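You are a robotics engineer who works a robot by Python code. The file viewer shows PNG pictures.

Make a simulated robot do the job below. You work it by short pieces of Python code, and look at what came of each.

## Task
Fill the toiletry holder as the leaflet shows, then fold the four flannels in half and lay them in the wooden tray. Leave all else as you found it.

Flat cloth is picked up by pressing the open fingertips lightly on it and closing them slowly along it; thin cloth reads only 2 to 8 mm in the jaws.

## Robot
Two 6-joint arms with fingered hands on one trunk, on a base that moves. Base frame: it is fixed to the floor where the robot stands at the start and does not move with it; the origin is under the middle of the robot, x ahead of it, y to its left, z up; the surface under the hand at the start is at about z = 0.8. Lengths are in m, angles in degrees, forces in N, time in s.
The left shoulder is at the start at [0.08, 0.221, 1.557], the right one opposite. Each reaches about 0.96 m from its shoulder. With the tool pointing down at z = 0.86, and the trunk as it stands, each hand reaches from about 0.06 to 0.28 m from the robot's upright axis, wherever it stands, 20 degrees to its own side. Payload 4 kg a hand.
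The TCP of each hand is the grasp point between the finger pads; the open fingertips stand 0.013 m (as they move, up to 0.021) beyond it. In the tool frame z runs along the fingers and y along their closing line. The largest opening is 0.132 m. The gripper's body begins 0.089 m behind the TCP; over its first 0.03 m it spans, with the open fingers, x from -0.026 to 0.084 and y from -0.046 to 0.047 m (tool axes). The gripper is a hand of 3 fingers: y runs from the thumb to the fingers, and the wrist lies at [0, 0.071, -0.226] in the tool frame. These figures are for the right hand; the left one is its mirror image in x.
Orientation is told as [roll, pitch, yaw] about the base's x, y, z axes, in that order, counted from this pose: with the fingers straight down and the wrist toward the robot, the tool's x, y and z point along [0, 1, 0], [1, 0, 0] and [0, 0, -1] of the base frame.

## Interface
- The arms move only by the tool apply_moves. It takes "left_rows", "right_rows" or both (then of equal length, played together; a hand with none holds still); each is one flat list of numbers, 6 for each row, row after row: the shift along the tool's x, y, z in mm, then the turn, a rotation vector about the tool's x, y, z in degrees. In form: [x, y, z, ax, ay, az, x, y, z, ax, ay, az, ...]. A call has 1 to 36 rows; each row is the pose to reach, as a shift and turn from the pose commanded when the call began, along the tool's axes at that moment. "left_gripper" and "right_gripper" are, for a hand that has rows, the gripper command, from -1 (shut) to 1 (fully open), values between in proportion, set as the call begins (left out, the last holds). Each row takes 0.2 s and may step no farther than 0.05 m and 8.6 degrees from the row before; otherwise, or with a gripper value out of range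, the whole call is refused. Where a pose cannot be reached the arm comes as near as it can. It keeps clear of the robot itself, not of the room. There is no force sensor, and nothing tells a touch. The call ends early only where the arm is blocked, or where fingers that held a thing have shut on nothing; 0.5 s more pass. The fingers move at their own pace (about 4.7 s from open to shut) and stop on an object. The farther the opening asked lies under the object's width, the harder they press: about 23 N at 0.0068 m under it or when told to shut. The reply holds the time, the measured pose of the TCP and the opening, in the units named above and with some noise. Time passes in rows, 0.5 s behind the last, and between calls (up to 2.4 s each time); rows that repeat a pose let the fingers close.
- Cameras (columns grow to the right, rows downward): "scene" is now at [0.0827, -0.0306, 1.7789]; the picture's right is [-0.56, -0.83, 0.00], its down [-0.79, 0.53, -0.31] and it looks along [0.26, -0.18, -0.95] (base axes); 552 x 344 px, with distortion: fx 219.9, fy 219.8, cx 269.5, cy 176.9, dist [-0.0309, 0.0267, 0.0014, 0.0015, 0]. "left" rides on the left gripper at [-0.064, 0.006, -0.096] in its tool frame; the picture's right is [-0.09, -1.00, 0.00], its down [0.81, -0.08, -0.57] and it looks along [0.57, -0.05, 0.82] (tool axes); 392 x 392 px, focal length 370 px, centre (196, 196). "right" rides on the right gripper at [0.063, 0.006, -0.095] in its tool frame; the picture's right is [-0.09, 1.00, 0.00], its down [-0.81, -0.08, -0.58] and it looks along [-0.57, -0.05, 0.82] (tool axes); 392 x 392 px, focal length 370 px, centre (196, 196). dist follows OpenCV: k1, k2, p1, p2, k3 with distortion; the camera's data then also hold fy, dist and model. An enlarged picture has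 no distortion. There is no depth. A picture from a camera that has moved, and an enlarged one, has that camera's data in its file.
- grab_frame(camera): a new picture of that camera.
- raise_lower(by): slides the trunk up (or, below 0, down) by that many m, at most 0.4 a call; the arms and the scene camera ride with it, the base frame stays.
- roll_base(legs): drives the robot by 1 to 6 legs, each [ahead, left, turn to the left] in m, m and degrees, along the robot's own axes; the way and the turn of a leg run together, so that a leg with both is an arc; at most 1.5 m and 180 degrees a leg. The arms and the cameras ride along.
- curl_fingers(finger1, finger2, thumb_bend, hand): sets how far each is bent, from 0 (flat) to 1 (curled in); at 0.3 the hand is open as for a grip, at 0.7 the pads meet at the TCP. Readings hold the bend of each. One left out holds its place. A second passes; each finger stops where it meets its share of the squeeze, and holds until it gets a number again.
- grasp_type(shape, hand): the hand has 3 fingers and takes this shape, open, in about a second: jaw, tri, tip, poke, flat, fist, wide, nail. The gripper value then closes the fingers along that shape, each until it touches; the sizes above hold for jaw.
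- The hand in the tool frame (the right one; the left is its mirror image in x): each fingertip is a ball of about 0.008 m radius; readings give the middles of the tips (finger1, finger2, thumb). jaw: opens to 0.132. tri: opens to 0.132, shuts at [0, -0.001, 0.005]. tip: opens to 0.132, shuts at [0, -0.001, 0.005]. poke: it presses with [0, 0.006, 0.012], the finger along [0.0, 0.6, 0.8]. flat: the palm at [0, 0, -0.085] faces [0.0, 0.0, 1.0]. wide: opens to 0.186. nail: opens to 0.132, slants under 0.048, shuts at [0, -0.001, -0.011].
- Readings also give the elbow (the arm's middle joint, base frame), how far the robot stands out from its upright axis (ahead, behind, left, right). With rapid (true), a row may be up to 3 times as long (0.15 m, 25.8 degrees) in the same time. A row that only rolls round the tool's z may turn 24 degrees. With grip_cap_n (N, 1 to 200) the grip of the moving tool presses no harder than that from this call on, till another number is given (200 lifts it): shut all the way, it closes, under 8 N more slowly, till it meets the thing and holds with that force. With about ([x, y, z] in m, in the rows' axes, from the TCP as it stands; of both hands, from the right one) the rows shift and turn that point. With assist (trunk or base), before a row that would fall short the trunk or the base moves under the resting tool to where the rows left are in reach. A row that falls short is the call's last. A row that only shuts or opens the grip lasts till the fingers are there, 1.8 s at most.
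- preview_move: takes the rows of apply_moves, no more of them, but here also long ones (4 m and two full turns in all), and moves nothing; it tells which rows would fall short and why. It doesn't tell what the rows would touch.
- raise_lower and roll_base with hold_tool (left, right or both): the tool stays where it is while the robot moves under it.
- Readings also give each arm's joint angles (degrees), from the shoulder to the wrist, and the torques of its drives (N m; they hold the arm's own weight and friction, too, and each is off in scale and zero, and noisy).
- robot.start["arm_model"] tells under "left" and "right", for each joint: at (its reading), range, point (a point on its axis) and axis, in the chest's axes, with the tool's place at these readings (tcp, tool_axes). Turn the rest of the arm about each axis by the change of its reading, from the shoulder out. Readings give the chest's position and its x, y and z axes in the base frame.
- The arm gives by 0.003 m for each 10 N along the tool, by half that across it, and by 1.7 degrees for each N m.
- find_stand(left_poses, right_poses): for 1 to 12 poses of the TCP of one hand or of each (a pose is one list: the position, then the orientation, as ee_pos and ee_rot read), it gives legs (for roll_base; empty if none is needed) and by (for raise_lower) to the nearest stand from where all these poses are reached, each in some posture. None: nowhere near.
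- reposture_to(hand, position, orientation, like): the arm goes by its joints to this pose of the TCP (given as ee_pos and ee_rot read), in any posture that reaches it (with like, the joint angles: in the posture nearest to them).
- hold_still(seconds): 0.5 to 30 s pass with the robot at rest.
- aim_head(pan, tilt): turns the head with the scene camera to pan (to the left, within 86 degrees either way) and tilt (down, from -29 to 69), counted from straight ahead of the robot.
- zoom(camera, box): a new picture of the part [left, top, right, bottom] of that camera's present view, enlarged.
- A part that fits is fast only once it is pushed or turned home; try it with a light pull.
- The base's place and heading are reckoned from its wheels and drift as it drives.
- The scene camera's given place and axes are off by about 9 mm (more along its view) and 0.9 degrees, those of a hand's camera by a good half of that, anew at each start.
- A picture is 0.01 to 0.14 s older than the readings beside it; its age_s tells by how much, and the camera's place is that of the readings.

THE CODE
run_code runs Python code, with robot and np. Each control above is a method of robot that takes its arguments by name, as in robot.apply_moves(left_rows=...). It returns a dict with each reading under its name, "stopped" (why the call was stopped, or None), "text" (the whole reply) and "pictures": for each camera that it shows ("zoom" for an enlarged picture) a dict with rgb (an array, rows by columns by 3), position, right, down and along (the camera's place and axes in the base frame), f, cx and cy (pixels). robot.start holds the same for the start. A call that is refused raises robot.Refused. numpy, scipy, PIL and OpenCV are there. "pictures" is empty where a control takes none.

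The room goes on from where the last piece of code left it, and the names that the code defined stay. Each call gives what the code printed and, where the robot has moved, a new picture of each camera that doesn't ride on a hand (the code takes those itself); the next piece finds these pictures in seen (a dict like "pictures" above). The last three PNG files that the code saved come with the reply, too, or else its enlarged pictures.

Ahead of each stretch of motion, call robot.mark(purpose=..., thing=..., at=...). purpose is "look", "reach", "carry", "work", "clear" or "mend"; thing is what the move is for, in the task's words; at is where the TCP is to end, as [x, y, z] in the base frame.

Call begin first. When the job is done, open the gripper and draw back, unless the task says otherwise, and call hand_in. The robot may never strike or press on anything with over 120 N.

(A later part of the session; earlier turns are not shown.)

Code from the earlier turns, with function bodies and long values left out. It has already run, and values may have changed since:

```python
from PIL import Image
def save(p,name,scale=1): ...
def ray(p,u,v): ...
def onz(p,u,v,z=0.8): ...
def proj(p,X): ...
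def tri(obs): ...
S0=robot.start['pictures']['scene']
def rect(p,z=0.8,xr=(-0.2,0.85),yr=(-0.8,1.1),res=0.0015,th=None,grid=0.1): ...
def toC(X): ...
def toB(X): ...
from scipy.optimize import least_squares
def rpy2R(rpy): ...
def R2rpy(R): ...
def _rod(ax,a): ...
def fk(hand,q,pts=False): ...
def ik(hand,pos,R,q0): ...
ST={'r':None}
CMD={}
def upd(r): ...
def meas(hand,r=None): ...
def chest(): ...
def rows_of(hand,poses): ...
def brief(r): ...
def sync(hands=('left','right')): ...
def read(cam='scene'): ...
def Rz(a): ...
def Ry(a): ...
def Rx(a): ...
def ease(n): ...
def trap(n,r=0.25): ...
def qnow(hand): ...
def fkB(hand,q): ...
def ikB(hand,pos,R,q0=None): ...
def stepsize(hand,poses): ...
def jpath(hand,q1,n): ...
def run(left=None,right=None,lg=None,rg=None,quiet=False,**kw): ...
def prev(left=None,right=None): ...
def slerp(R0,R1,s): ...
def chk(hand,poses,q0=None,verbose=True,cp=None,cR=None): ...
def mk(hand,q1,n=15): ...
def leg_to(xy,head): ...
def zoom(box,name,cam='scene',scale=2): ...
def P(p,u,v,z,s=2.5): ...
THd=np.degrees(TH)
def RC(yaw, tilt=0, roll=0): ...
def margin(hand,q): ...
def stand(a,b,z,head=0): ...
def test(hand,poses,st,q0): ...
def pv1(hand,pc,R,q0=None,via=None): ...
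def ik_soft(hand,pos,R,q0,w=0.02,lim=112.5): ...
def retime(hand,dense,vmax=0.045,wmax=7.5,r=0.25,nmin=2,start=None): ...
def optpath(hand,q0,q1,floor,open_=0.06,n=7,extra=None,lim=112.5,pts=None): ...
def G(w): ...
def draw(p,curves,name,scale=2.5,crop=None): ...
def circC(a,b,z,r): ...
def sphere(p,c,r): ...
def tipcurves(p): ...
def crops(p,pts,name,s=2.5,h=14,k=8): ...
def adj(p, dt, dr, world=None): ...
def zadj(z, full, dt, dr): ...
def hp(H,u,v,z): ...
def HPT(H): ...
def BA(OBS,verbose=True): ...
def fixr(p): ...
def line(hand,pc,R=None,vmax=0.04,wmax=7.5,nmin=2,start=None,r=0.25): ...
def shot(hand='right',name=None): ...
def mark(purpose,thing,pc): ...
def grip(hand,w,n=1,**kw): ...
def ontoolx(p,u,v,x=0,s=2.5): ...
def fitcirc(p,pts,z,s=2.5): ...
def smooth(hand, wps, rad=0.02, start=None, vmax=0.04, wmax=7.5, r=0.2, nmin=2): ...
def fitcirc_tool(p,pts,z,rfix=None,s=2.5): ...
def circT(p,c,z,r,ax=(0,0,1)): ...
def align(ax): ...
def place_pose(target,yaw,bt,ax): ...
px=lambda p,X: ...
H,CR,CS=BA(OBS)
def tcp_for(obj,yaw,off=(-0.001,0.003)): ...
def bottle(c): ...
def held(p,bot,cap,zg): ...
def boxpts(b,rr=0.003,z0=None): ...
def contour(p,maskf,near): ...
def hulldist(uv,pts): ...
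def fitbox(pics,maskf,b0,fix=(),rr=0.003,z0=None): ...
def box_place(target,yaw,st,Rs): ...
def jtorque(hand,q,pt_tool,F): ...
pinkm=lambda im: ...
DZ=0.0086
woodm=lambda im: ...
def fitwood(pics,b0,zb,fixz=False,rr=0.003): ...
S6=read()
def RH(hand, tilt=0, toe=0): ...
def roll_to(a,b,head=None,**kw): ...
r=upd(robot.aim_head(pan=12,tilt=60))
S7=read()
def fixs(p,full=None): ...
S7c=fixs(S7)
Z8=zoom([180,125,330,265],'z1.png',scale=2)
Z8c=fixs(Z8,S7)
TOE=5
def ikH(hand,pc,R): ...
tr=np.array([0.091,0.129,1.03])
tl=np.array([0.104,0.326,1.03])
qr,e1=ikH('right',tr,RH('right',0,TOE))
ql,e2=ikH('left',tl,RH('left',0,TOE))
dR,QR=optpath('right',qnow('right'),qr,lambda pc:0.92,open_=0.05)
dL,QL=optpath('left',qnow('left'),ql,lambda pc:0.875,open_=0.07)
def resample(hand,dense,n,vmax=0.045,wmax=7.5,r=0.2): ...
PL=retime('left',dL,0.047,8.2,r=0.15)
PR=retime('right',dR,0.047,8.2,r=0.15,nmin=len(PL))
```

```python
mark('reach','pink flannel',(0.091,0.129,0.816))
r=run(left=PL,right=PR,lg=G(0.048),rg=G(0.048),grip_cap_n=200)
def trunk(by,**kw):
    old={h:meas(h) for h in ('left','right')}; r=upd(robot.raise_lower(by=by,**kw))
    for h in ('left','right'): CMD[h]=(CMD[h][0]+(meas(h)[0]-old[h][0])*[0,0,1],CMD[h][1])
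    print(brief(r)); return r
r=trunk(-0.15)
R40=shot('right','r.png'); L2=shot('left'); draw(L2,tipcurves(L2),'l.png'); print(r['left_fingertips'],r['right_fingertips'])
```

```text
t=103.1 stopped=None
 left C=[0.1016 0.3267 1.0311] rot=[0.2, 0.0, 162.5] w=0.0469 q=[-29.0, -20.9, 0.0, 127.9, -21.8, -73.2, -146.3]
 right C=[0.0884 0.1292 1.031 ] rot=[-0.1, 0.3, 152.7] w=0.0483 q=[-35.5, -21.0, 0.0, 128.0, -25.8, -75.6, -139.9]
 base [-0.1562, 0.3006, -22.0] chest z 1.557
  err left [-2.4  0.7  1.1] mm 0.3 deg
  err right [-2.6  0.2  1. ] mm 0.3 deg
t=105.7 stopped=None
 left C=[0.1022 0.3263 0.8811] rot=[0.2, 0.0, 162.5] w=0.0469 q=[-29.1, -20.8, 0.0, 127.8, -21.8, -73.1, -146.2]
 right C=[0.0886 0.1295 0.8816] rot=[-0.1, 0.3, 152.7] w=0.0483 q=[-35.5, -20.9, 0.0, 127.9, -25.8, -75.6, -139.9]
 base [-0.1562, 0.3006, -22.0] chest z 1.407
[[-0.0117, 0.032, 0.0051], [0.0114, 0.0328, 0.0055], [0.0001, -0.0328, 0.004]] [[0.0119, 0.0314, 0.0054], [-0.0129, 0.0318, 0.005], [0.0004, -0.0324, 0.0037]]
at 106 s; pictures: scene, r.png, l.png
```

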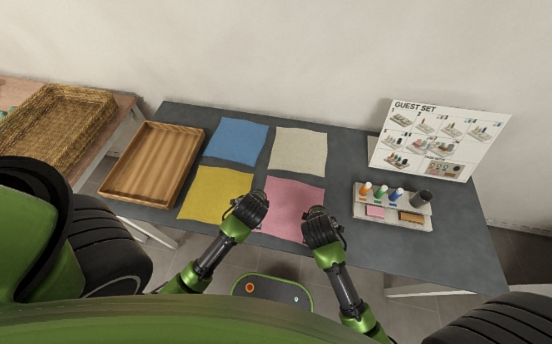

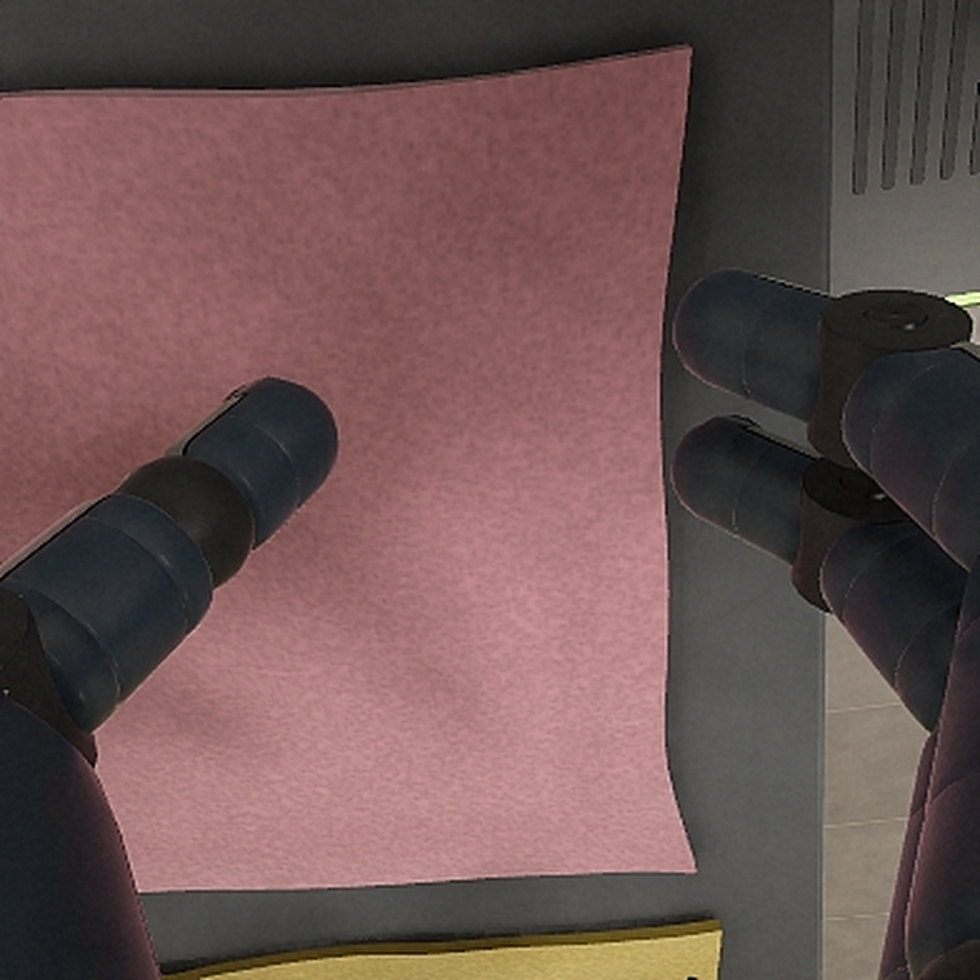

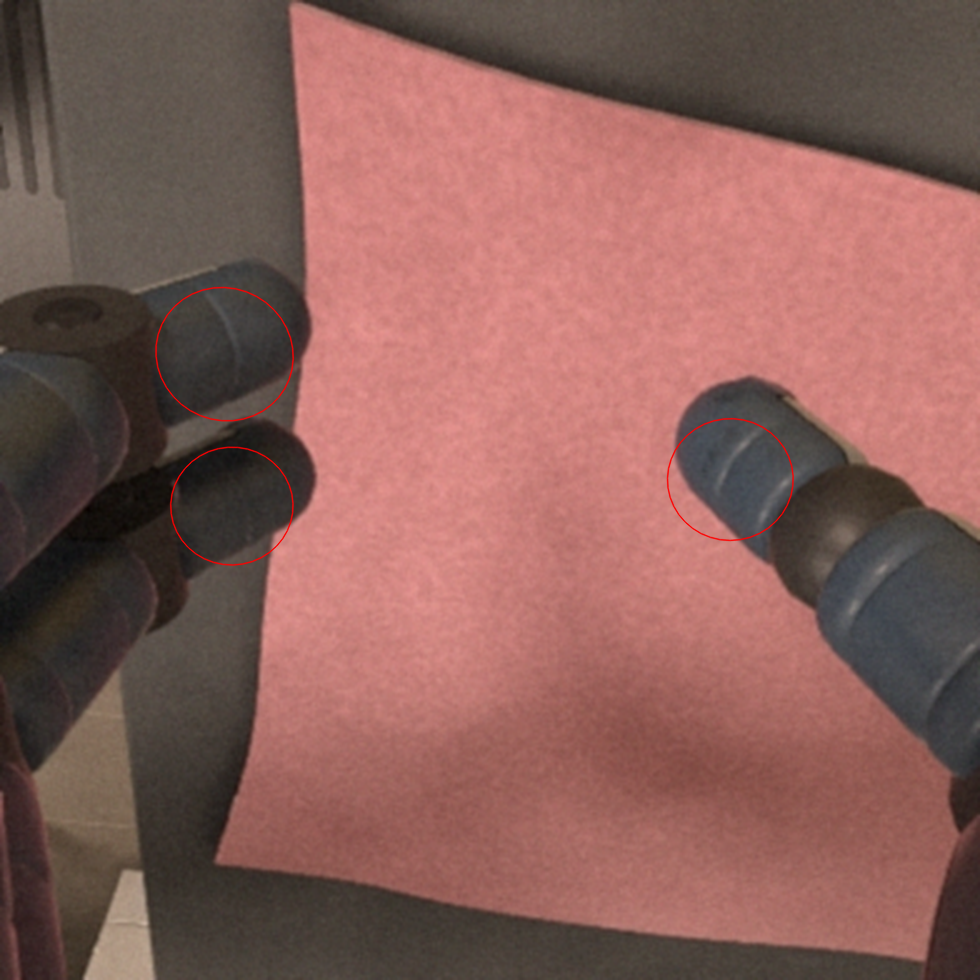

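```python
for h in ('left','right'): CMD[h]=(CMD[h][0]+toB((-0.0018,0.0003,0.0008)),CMD[h][1])
ZCL=H['z0']+0.004
R40c=fixr(R40); NR=P(R40c,692,48,ZCL); NL=P(R40c,697,873,ZCL); print(NR,NL)
T,R=L2['pose']; tipsW=[T+R@np.array(t) for t in [[-0.012,0.032,0.005],[0.012,0.032,0.005],[0,-0.0328,0.004]]]
def f(x):
    p=adj(L2,x[:3],x[3:]); uv=(proj(p,tipsW+[toB(NL),toB(NR)])+.5)*2.5-.5
    return np.r_[((uv-np.array([(243,325),(255,478),(738,440),(291,4),(215,862)]))/np.array([[4],[4],[4],[6],[6]])).ravel(),x[:3]/[0.004,0.004,0.008],x[3:]/0.008]
s=least_squares(f,np.zeros(6)); CL=s.x; print(CL,s.fun.round(1))
def fixl(p): return adj(p,CL[:3],CL[3:])
L2c=fixl(L2)
print('edge R',[P(R40c,u,v,ZCL) for u,v in [(680,150),(668,260),(660,380),(667,600),(667,750)]])
print('edge L',[P(L2c,u,v,ZCL) for u,v in [(291,4),(301,150),(304,260),(268,570),(255,720),(215,862)]])
S8=read(); Z9=zoom([90,105,220,215],'z1.png',scale=2); Z9c=fixs(Z9,S8)
Z10=zoom([170,105,340,250],'z2.png',scale=2); Z10c=fixs(Z10,S8)
Image.fromarray(rect(Z10c,z=ZCL,xr=(0,0.7),yr=(0,0.75),res=0.0007,grid=0.05)).save('b.png')
```

```text
[0.0487 0.1006 0.8052] [0.0618 0.3624 0.8052]
[-0.0011  0.0044 -0.0038 -0.001  -0.0035  0.0061] [ 0.6 -0.6  0.5  0.5 -1.2  1.   0.1 -1.7  0.1  0.8 -0.3  1.1 -0.5 -0.1 -0.4  0.8]
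edge R [array([0.052 , 0.1185, 0.8052]), array([0.0559, 0.1403, 0.8052]), array([0.0597, 0.1683, 0.8052]), array([0.0629, 0.2349, 0.8052]), array([0.0673, 0.296 , 0.8052])]
edge L [array([0.0617, 0.3608, 0.8052]), array([0.0647, 0.3366, 0.8052]), array([0.0664, 0.3153, 0.8052]), array([0.0617, 0.2325, 0.8052]), array([0.0598, 0.1755, 0.8052]), array([0.0484, 0.1033, 0.8052])]
at 106 s; pictures: z1.png, z2.png, b.png
```

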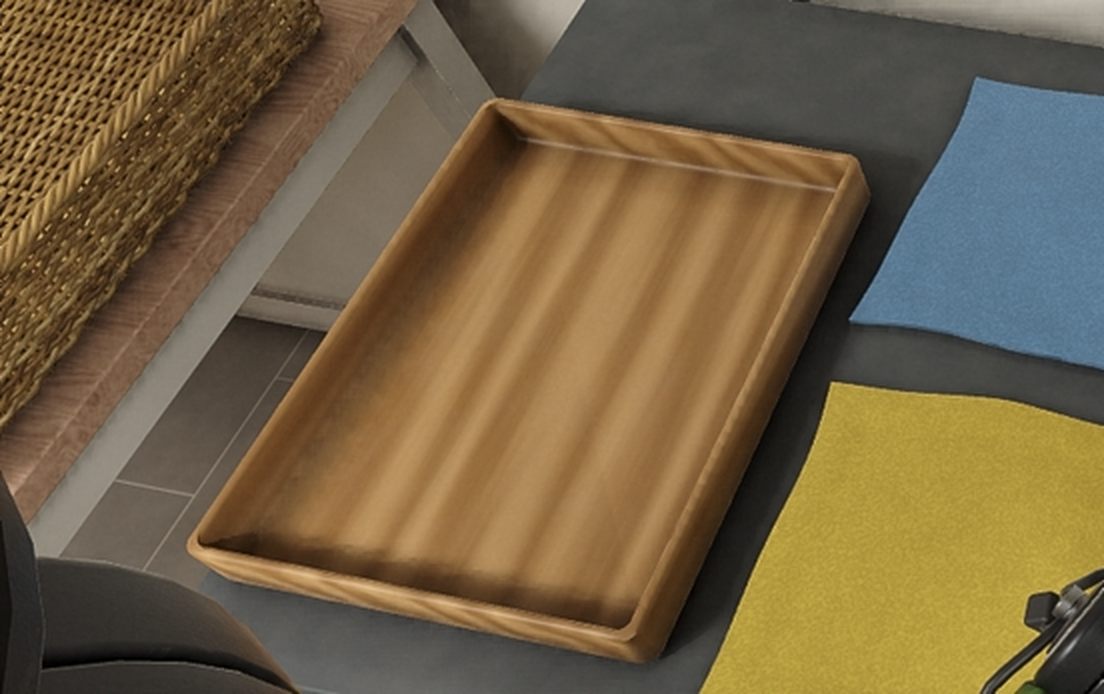

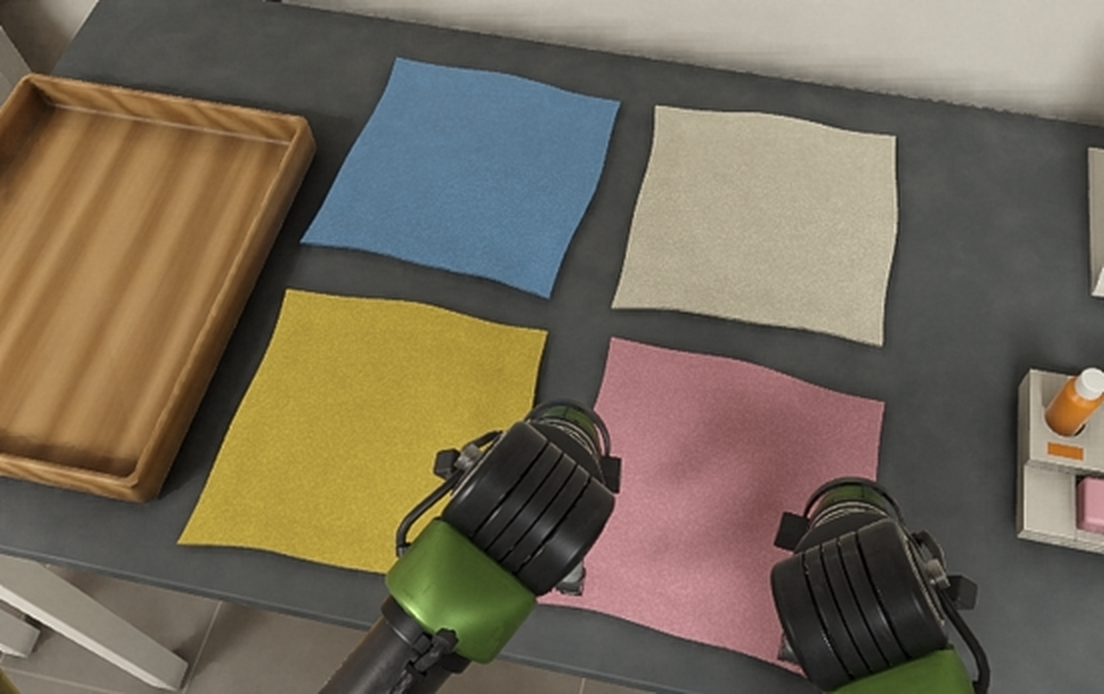

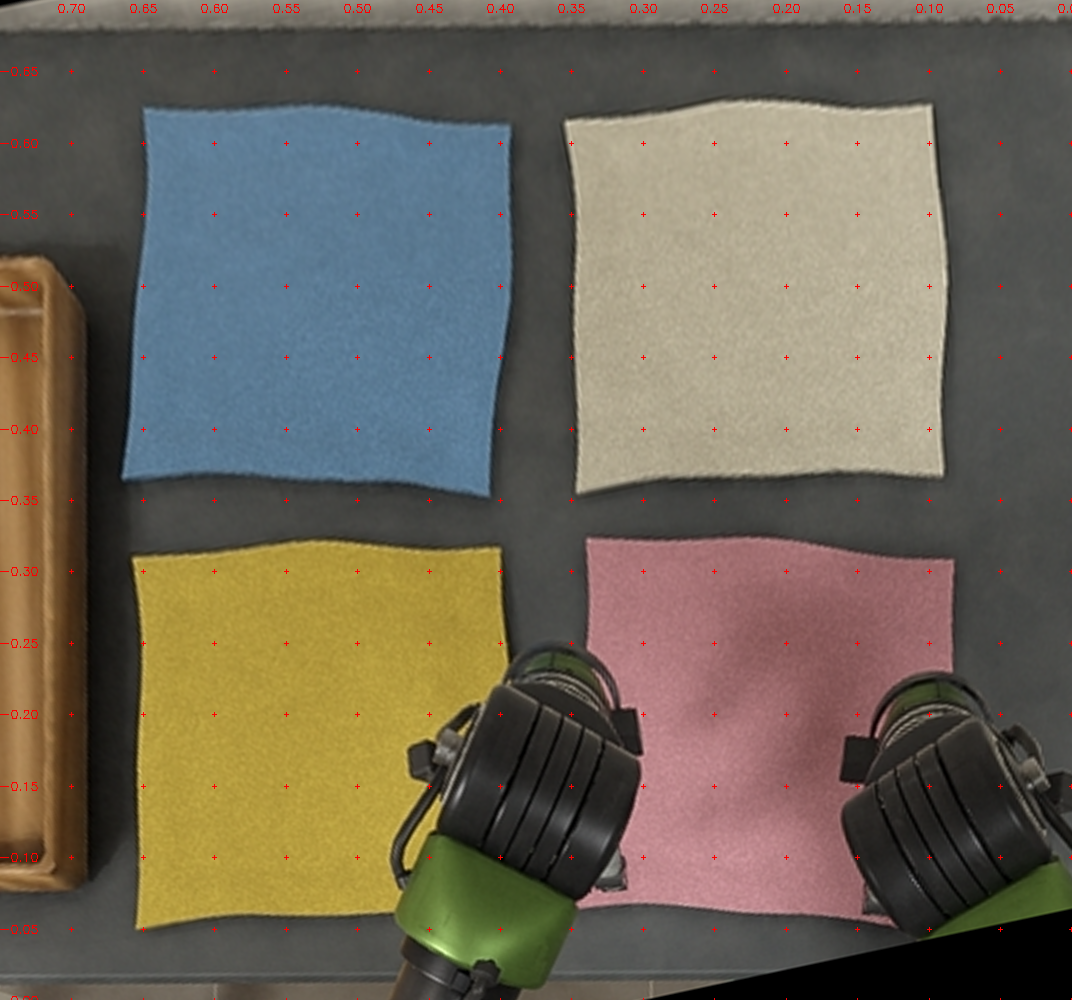

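```python
def both(wl,wr,rad=0.02,vmax=0.04,wmax=7.5,r=0.2):
    a=smooth('left',wl,rad,vmax=vmax,wmax=wmax,r=r); b=smooth('right',wr,rad,vmax=vmax,wmax=wmax,r=r); n=max(len(a),len(b))
    return smooth('left',wl,rad,vmax=vmax,wmax=wmax,r=r,nmin=n),smooth('right',wr,rad,vmax=vmax,wmax=wmax,r=r,nmin=n)
def HL(t=0): return RH('left',t,TOE)
def HR(t=0): return RH('right',t,TOE)
pr=np.array([0.0945,0.129]); pl=np.array([0.105,0.329]); ZP=0.8162
tq={h:np.array(ST['r'][h+'_joint torques']) for h in ('left','right')}
PL,PR=both([((*pl,0.835),HL(1)),((*pl,0.823),HL(1))],[((*pr,0.835),HR(1)),((*pr,0.823),HR(1))],rad=0.004,vmax=0.022)
PL+=[(toB((*pl,z)),HL(1)) for z in (0.819,ZP)]; PR+=[(toB((*pr,z)),HR(1)) for z in (0.819,ZP)]
r=run(left=PL,right=PR)
for h in tq: print(h,np.array(r[h+'_joint torques'])-tq[h],r[h+'_fingertips'])
R41=shot('right','r.png'); L3=shot('left','l.png')
```

```text
t=107.2 stopped=None
 left C=[0.1049 0.3288 0.8176] rot=[0.0, -0.9, 162.5] w=0.0469 q=[-27.9, -20.9, 0.0, 117.4, -22.2, -63.9, -143.5]
 right C=[0.0942 0.1294 0.8171] rot=[-0.3, -0.7, 152.7] w=0.0485 q=[-33.9, -20.7, 0.0, 117.1, -25.7, -66.1, -136.7]
 base [-0.1562, 0.3006, -22.0] chest z 1.407
  err left [-0.1 -0.2  1.4] mm 0.2 deg
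  err right [-0.3  0.4  0.9] mm 0.5 deg
left [ 0.71  0.12 -0.16 -0.61  0.07 -0.09  0.  ] [[-0.0117, 0.032, 0.0051], [0.0114, 0.0328, 0.0055], [0.0001, -0.0328, 0.004]]
right [ 1.17  0.26 -0.17 -1.04  0.11  0.05  0.01] [[0.0119, 0.0314, 0.0054], [-0.0129, 0.0318, 0.005], [0.0004, -0.0324, 0.0037]]
at 107 s; pictures: scene, r.png, l.png
```

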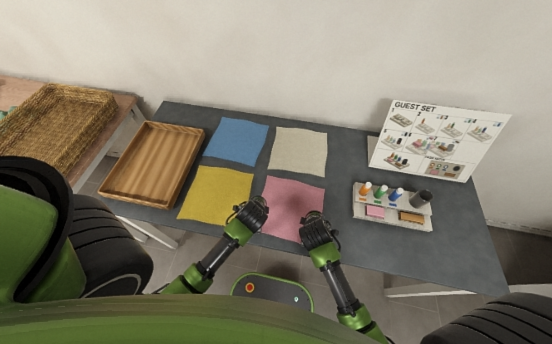

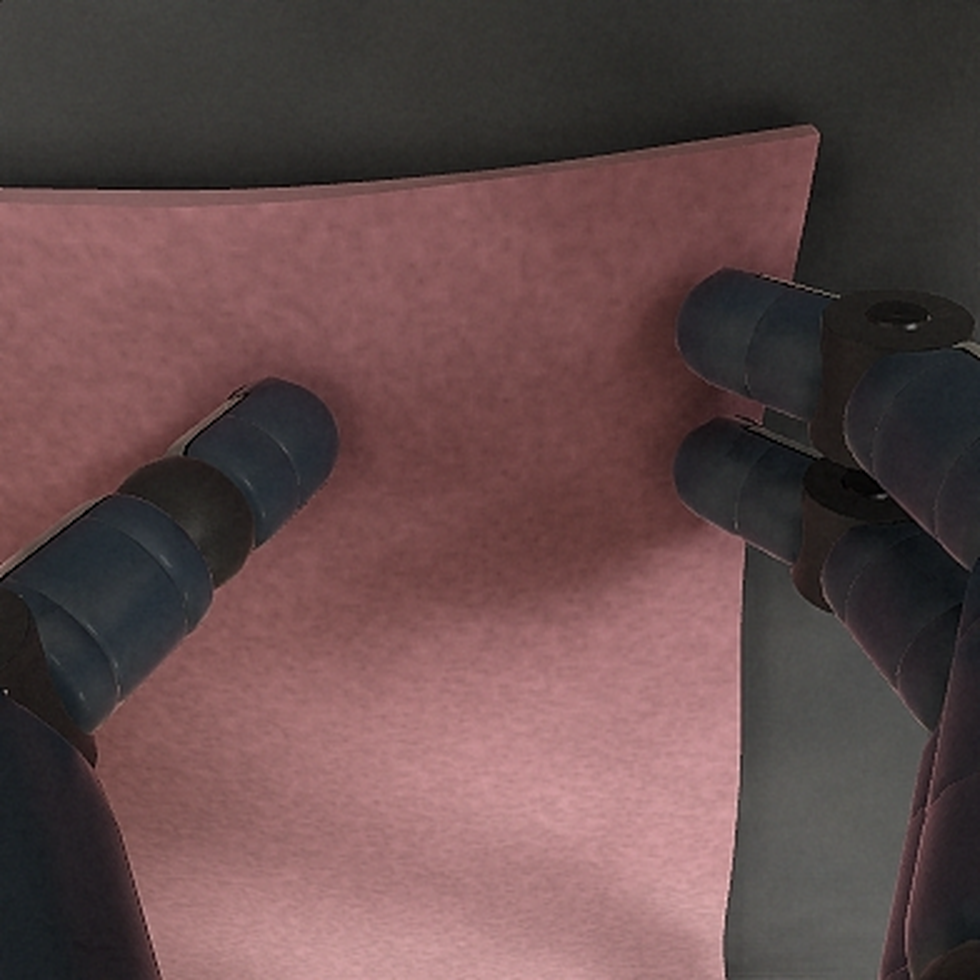

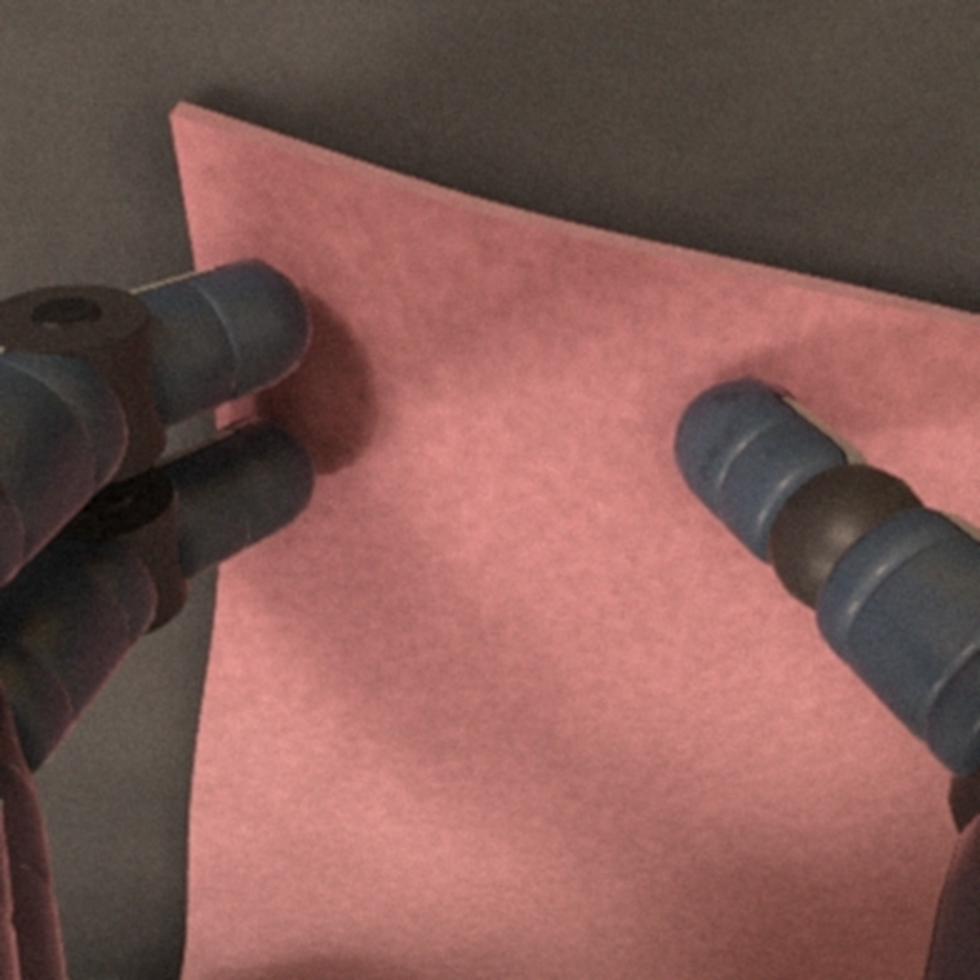

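```python
ZP=0.8155
r=run(left=[(toB((*pl,ZP)),HL(1))]*10,right=[(toB((*pr,ZP)),HR(1))]*10,lg=-1,rg=-1)
print(r['left_fingertips'],r['right_fingertips'])
R42=shot('right','r.png'); L4=shot('left','l.png')
def top(name='b.png',box=(170,105,340,270),xr=(0,0.7),yr=(0,0.75),z=None,res=0.0007):
    s=read(); zz=robot.zoom(camera='scene',box=[float(v) for v in box])['pictures']['zoom']; zc=fixs(zz,s)
    Image.fromarray(rect(zc,z=z or ZCL,xr=xr,yr=yr,res=res,grid=0.05)).save(name); return zc
Z11=top()
```

```text
t=111.7 stopped=None
 left C=[0.1048 0.3288 0.8161] rot=[0.0, -1.0, 162.5] w=0.0137 q=[-27.8, -21.0, 0.0, 117.2, -22.1, -63.6, -143.5]
 right C=[0.0945 0.13   0.8157] rot=[-0.4, -0.7, 152.8] w=0.0104 q=[-34.0, -20.7, 0.0, 116.9, -25.7, -65.8, -136.5]
 base [-0.1563, 0.3006, -22.0] chest z 1.407
  err left [-0.2 -0.2  0.6] mm 0.2 deg
  err right [-0.   1.   0.2] mm 0.6 deg
[[-0.0123, 0.0063, 0.0021], [0.0127, 0.0025, 0.0027], [0.0004, -0.0156, 0.0017]] [[0.0123, 0.0022, 0.002], [-0.0116, 0.0011, 0.0024], [0.0003, -0.0152, 0.0014]]
at 112 s; pictures: scene, r.png, l.png, b.png
```

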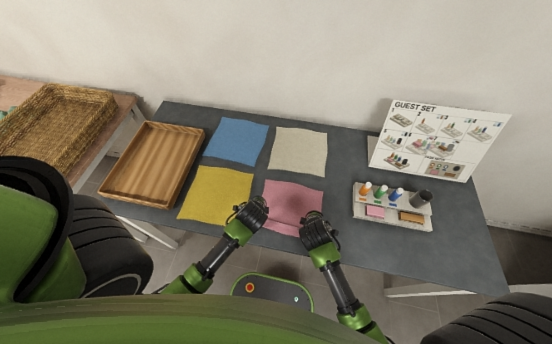

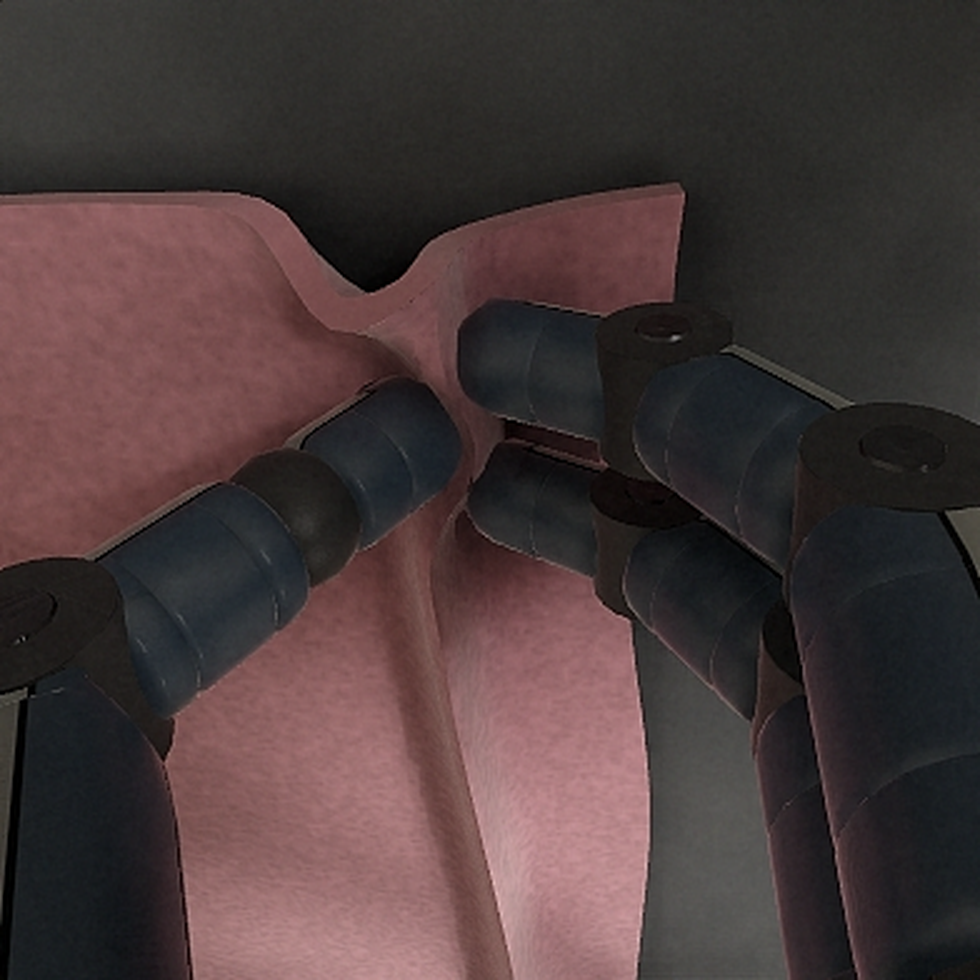

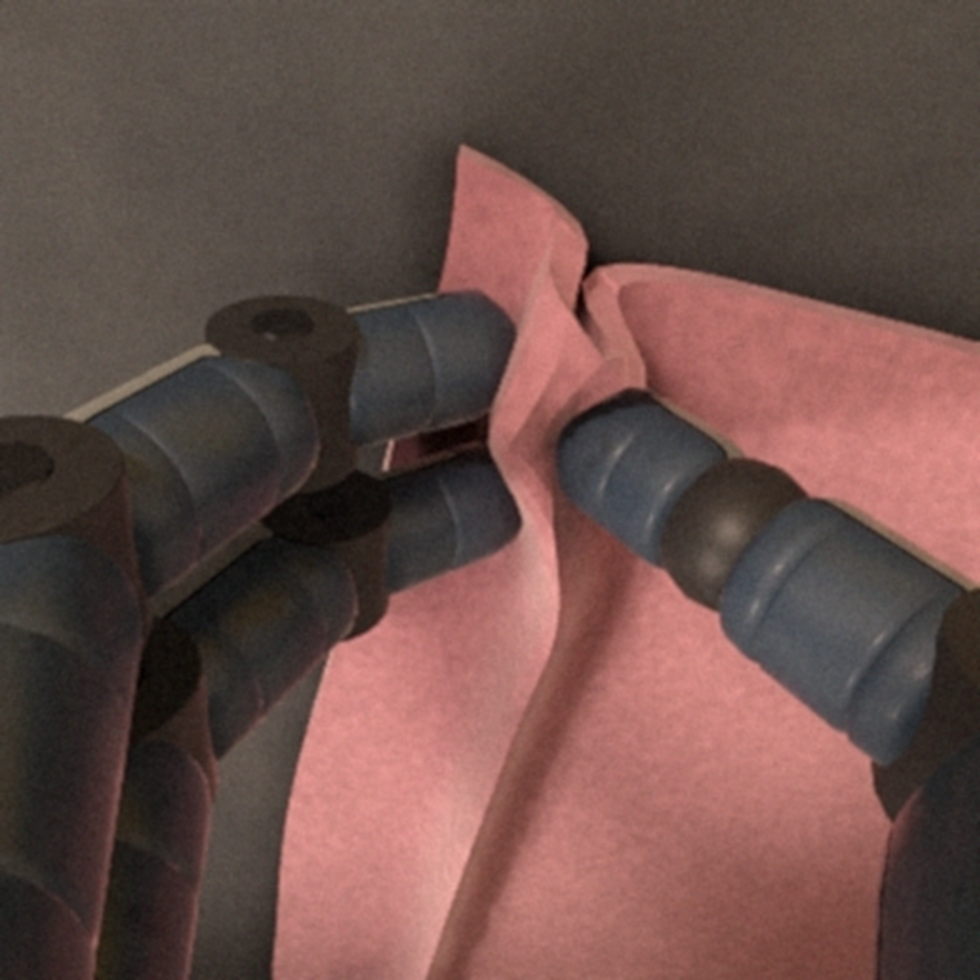

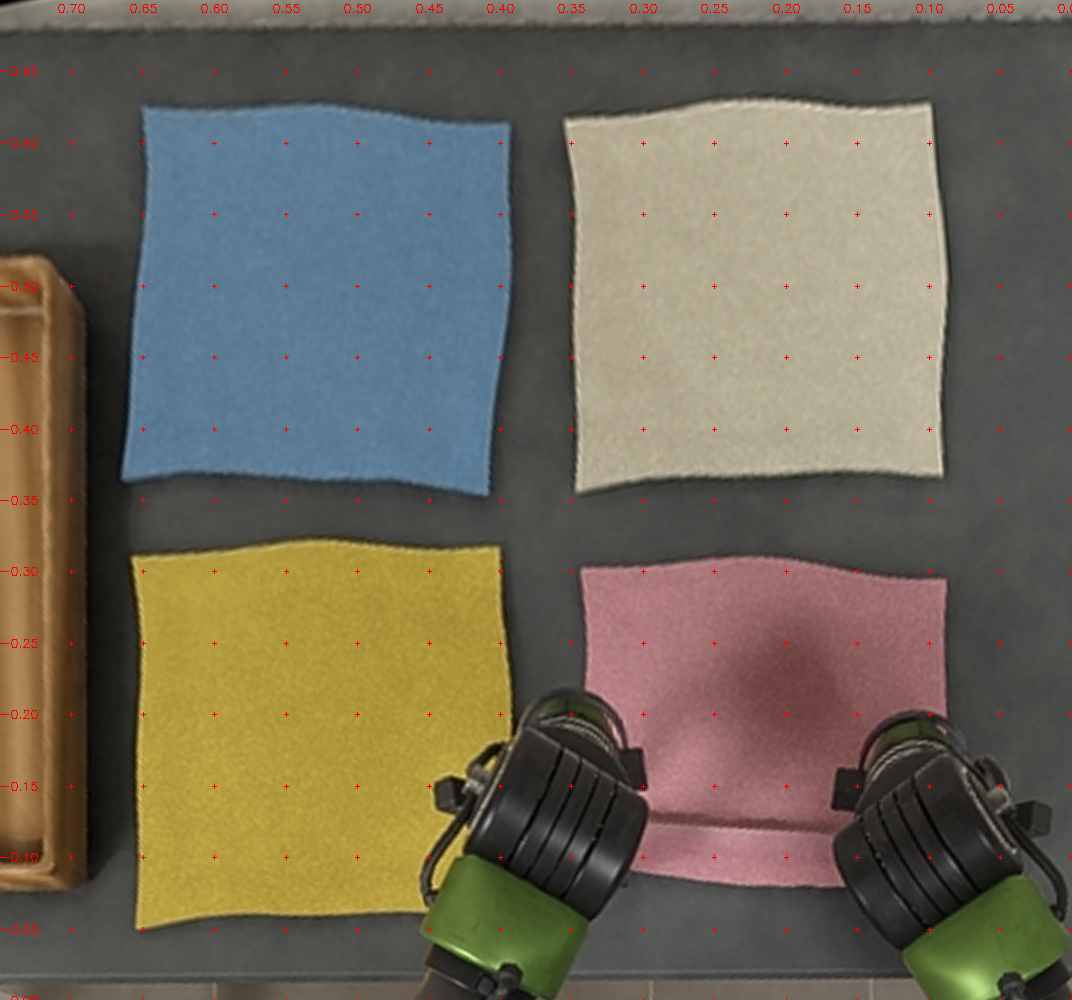

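```python
def arc(hand,end,ztop,tilt,n=40,zend=0.835):
    p0=toC(CMD[hand][0]); out=[]; Hf=HL if hand=='left' else HR
    for s in np.linspace(0,1,n+1)[1:]:
        ph=np.pi*s; f=(1-np.cos(ph))/2*0.75+0.25*s
        z=p0[2]+(zend-p0[2])*s+(ztop-(p0[2]+zend)/2)*np.sin(ph)
        out.append((toB((p0[0]+(end[0]-p0[0])*f,p0[1]+(end[1]-p0[1])*f,z)),Hf(1+(tilt-1)*min(1,s*1.1))))
    return out
def pair(dl,dr,vmax=0.02,wmax=6,r=0.2):
    n=max(len(retime('left',dl,vmax,wmax,r=r)),len(retime('right',dr,vmax,wmax,r=r)))
    return retime('left',dl,vmax,wmax,r=r,nmin=n),retime('right',dr,vmax,wmax,r=r,nmin=n)
PL,PR=pair(arc('left',(0.246,0.314),0.90,40),arc('right',(0.239,0.116),0.90,40))
ol,wl=chk('left',PL); orr,wr=chk('right',PR); print(len(PL)); 
t=robot.preview_move(left_rows=rows_of('left',PL),right_rows=rows_of('right',PR))['text']; print(t.split('\n')[0])
mark('work','pink flannel',(0.239,0.116,0.835))
if t.startswith('every'):
    r=run(left=PL,right=PR); R43=shot('right','r.png'); L5=shot('left','l.png'); Z12=top()
```

```text
left worst 0.0000 min [ -27.  -20.    0.   66.  -21.  -99. -162.] max [ -14.   25.    0.  119.   -3.  -65. -144.] maxstep [2. 5. 0. 9. 2. 6. 3.]
right worst 0.0000 min [ -33.  -20.    0.   68.  -25. -100. -162.] max [ -14.   24.    0.  119.   -3.  -67. -138.] maxstep [2. 5. 0. 9. 3. 6. 4.]
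15
every row is in reach
t=115.3 stopped=None
 left C=[0.2463 0.3136 0.836 ] rot=[-4.0, -39.7, 164.2] w=0.0116 q=[-14.3, 23.9, 0.0, 68.4, -3.0, -92.9, -162.1]
 right C=[0.2391 0.1169 0.8354] rot=[3.9, -39.5, 151.5] w=0.0101 q=[-14.0, 22.2, 0.0, 71.0, -3.1, -93.5, -162.3]
 base [-0.1562, 0.3006, -22.0] chest z 1.407
  err left [ 0.3 -0.4  1. ] mm 0.2 deg
  err right [0.1 0.9 0.4] mm 0.4 deg
at 115 s; pictures: scene, r.png, l.png, b.png
```

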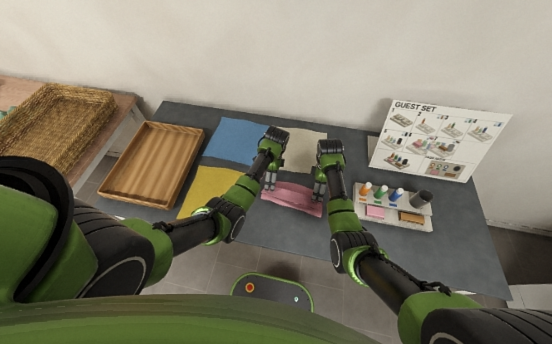

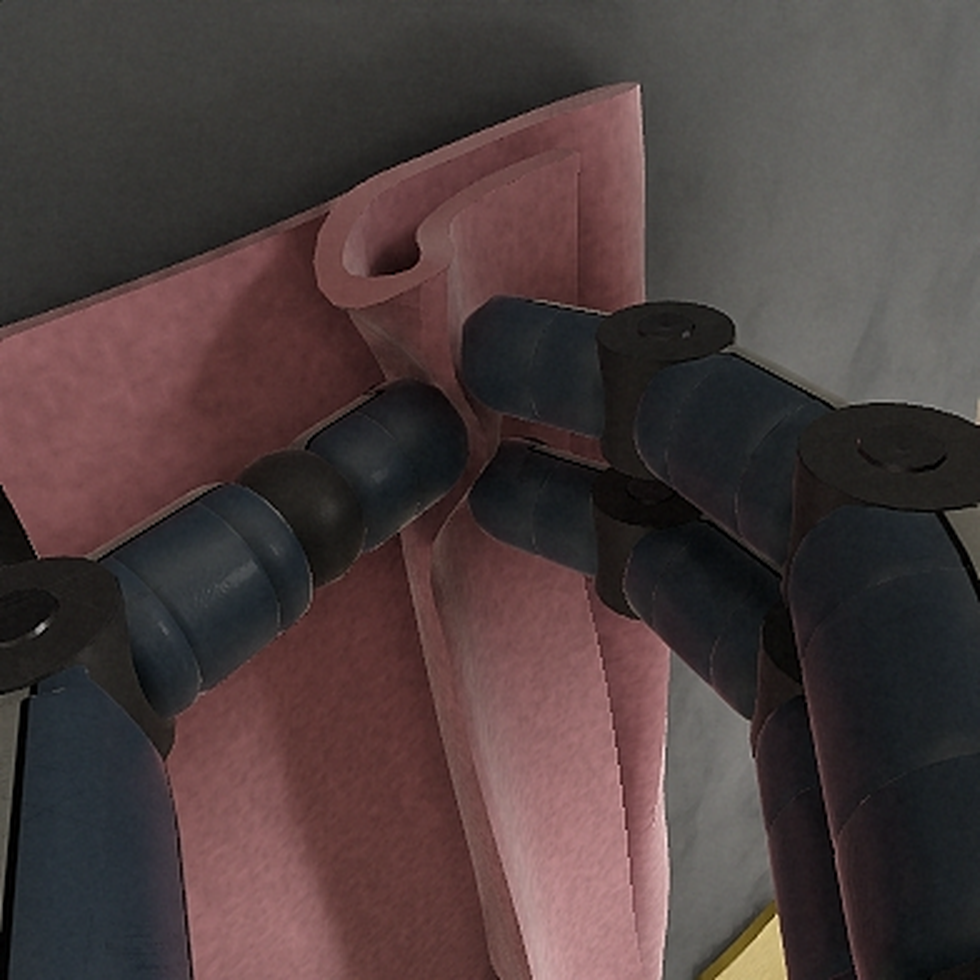

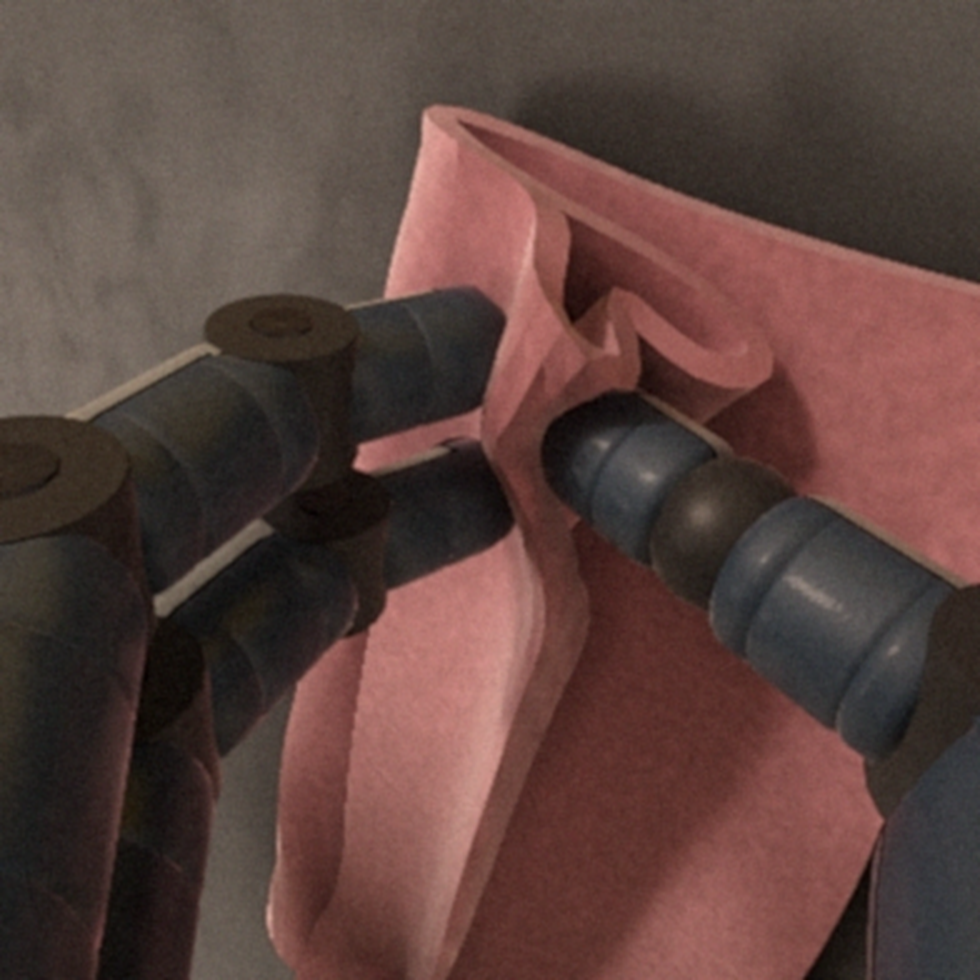

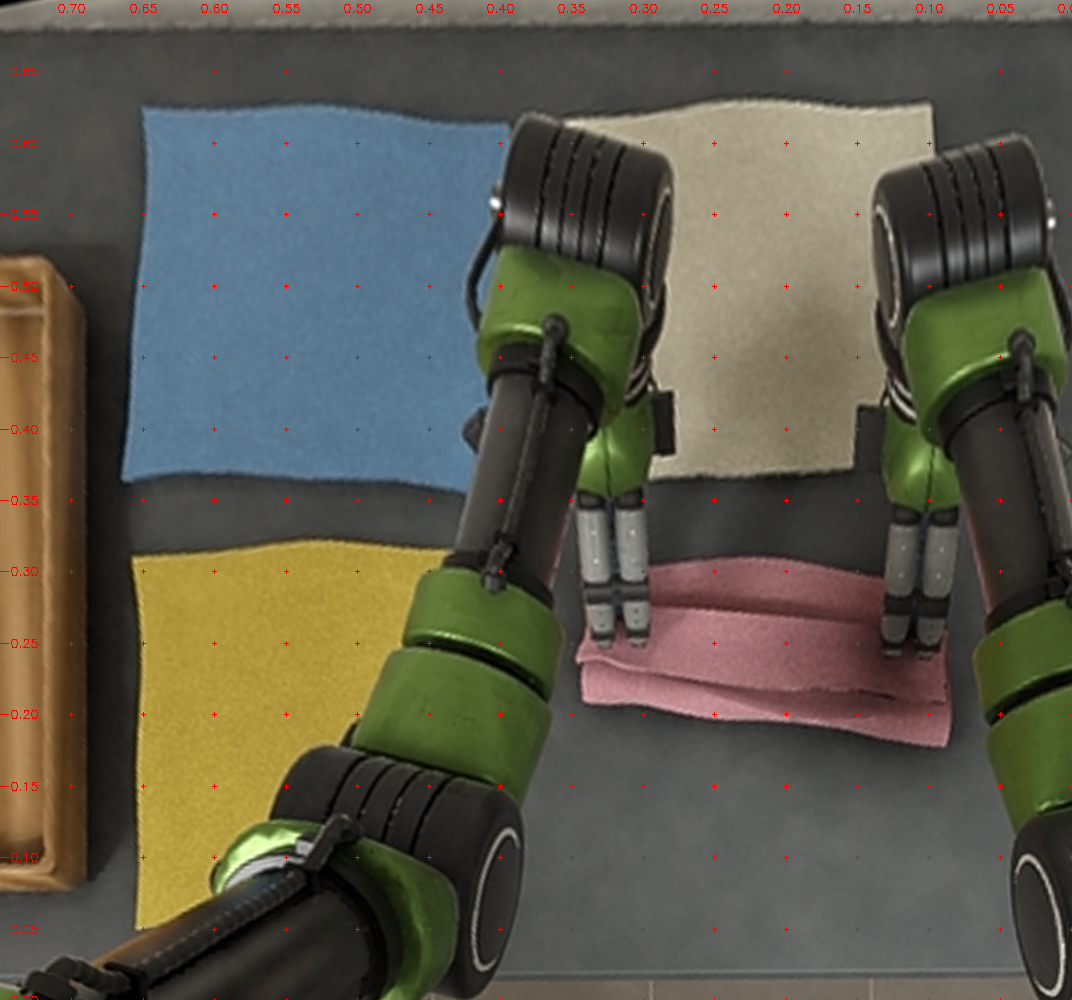

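```python
for z in (0.835,0.845,0.855):
    print(z,[P(Z9c,u,v,z,2)[:2] for u,v in [(186,550),(492,97),(859,156),(633,642)]])
print('inner rim',[P(Z9c,u,v,0.845,2)[:2] for u,v in [(198,543),(497,105),(847,163),(626,630)]])
print('outer foot',[P(Z9c,u,v,H['z0'],2)[:2] for u,v in [(232,583),(655,663),(871,197)]])
for z in (0.805,0.81): print('floor far edge',[P(Z9c,u,v,z,2)[:2] for u,v in [(522,139),(835,190)]])
Z0c=fixs(S0)
for a,b in [((S0,62/2.5,505/2.5),(Z9c,492/2,97/2)),((S0,8/2.5,770/2.5),(Z9c,186/2,550/2))]:
    X,e=tri([(fixs(a[0]),a[1],a[2]),b]); print(toC(X),e)
X,e=tri([(fixs(S6),105/1,240),(Z9c,859/2,156/2)]); print(toC(X),e)
Image.fromarray(rect(Z9c,z=0.845,xr=(0,0.6),yr=(0.6,1.1),res=0.0006,grid=0.05)).save('a.png')
```

```text
0.835 [array([0.0796, 1.0093]), array([0.4932, 1.0082]), array([0.4963, 0.6975]), array([0.0809, 0.6937])]
0.845 [array([0.0767, 0.9998]), array([0.4853, 0.9987]), array([0.4883, 0.6918]), array([0.078, 0.688])]
0.855 [array([0.0738, 0.9903]), array([0.4773, 0.9892]), array([0.4803, 0.6861]), array([0.0751, 0.6824])]
inner rim [array([0.0828, 0.9952]), array([0.4782, 0.9907]), array([0.4796, 0.6983]), array([0.0846, 0.6959])]
outer foot [array([0.0737, 0.9966]), array([0.08  , 0.6924]), array([0.4845, 0.6922])]
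floor far edge [array([0.4795, 0.9904]), array([0.4824, 0.7208])]
floor far edge [array([0.4758, 0.9859]), array([0.4786, 0.7179])]
[0.496  1.0107 0.8296] [0.0014843938457490679, 0.001484393845749159]
[0.0884 1.0386 0.8052] [0.0010047202641622617, 0.0010047202641623176]
[0.51   0.7023 0.8106] [0.00776975108748155, 0.0077697510874815525]
at 115 s; pictures: a.png
```

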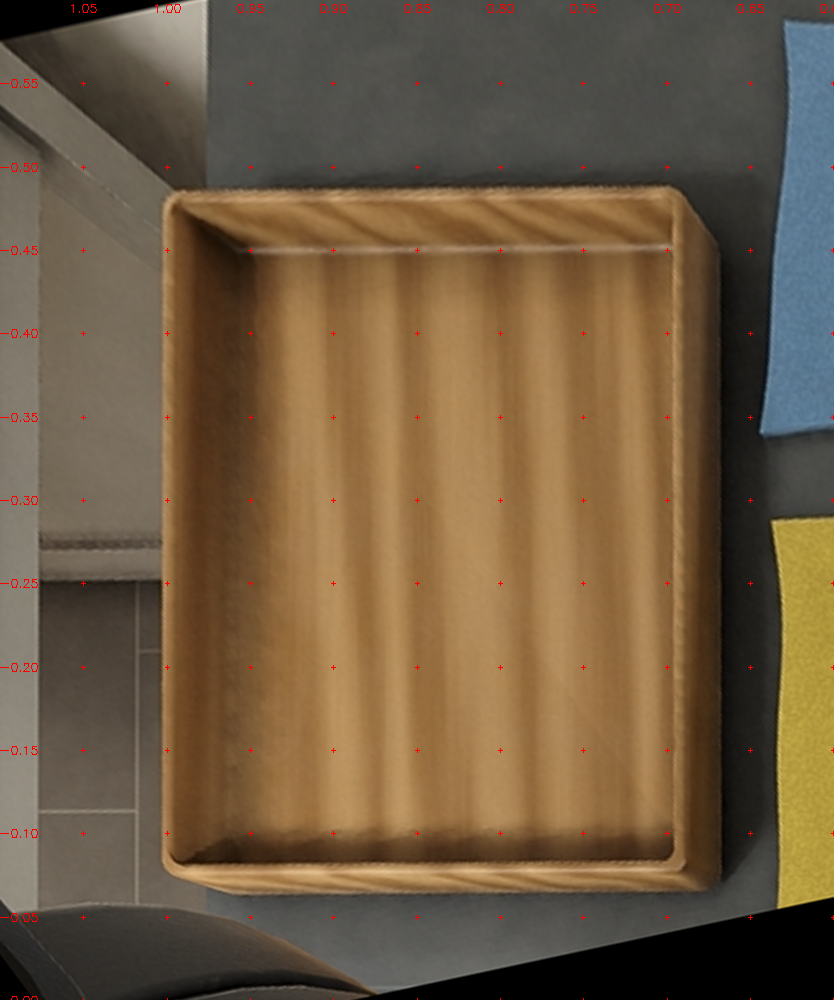

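```python
A0=0.13; BL,BR=0.317,0.117
PL,PR=both([((0.235,0.315,0.93),HL(20)),((0.19,BL,1.03),HL(3)),((A0-0.012,BL,1.035),HL(0))],[((0.23,BR,0.93),HR(20)),((0.19,BR,1.03),HR(3)),((A0-0.012,BR,1.035),HR(0))],rad=0.04,vmax=0.028)
ol,wl=chk('left',PL); orr,wr=chk('right',PR); print(len(PL))
def ok(PL,PR):
    t=robot.preview_move(left_rows=rows_of('left',PL[:36]),right_rows=rows_of('right',PR[:36]))['text']
    if not t.startswith('every'): print(t)
    return t.startswith('every')
mark('work','pink flannel',(A0-0.012,BR,1.035))
if ok(PL,PR):
    r=run(left=PL,right=PR); R44=shot('right','r.png'); L6=shot('left','l.png'); zoom([200,150,360,290],'z1.png')
```

```text
left worst 0.0000 min [ -29.   -5.    0.   69.  -21. -102. -162.] max [ -14.   24.    0.  143.   -3.  -93. -158.] maxstep [ 2.  3.  0. 10.  2.  2.  1.]
right worst 0.0000 min [ -29.   -5.    0.   71.  -22. -103. -162.] max [ -14.   22.    0.  143.   -3.  -94. -157.] maxstep [2. 3. 0. 9. 2. 1. 1.]
13
t=118.4 stopped=None
 left C=[0.1179 0.3167 1.0358] rot=[0.2, 0.3, 162.8] w=0.0110 q=[-29.5, -5.4, 0.0, 143.9, -21.9, -102.5, -157.3]
 right C=[0.1171 0.117  1.0357] rot=[-0.2, 0.2, 153.1] w=0.0099 q=[-29.4, -5.7, 0.0, 144.2, -21.7, -102.4, -157.4]
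 base [-0.1562, 0.3006, -22.0] chest z 1.407
  err left [-0.1 -0.3  0.8] mm 0.4 deg
  err right [-0.9 -0.   0.7] mm 0.5 deg
at 120 s; pictures: scene, r.png, l.png, z1.png
```

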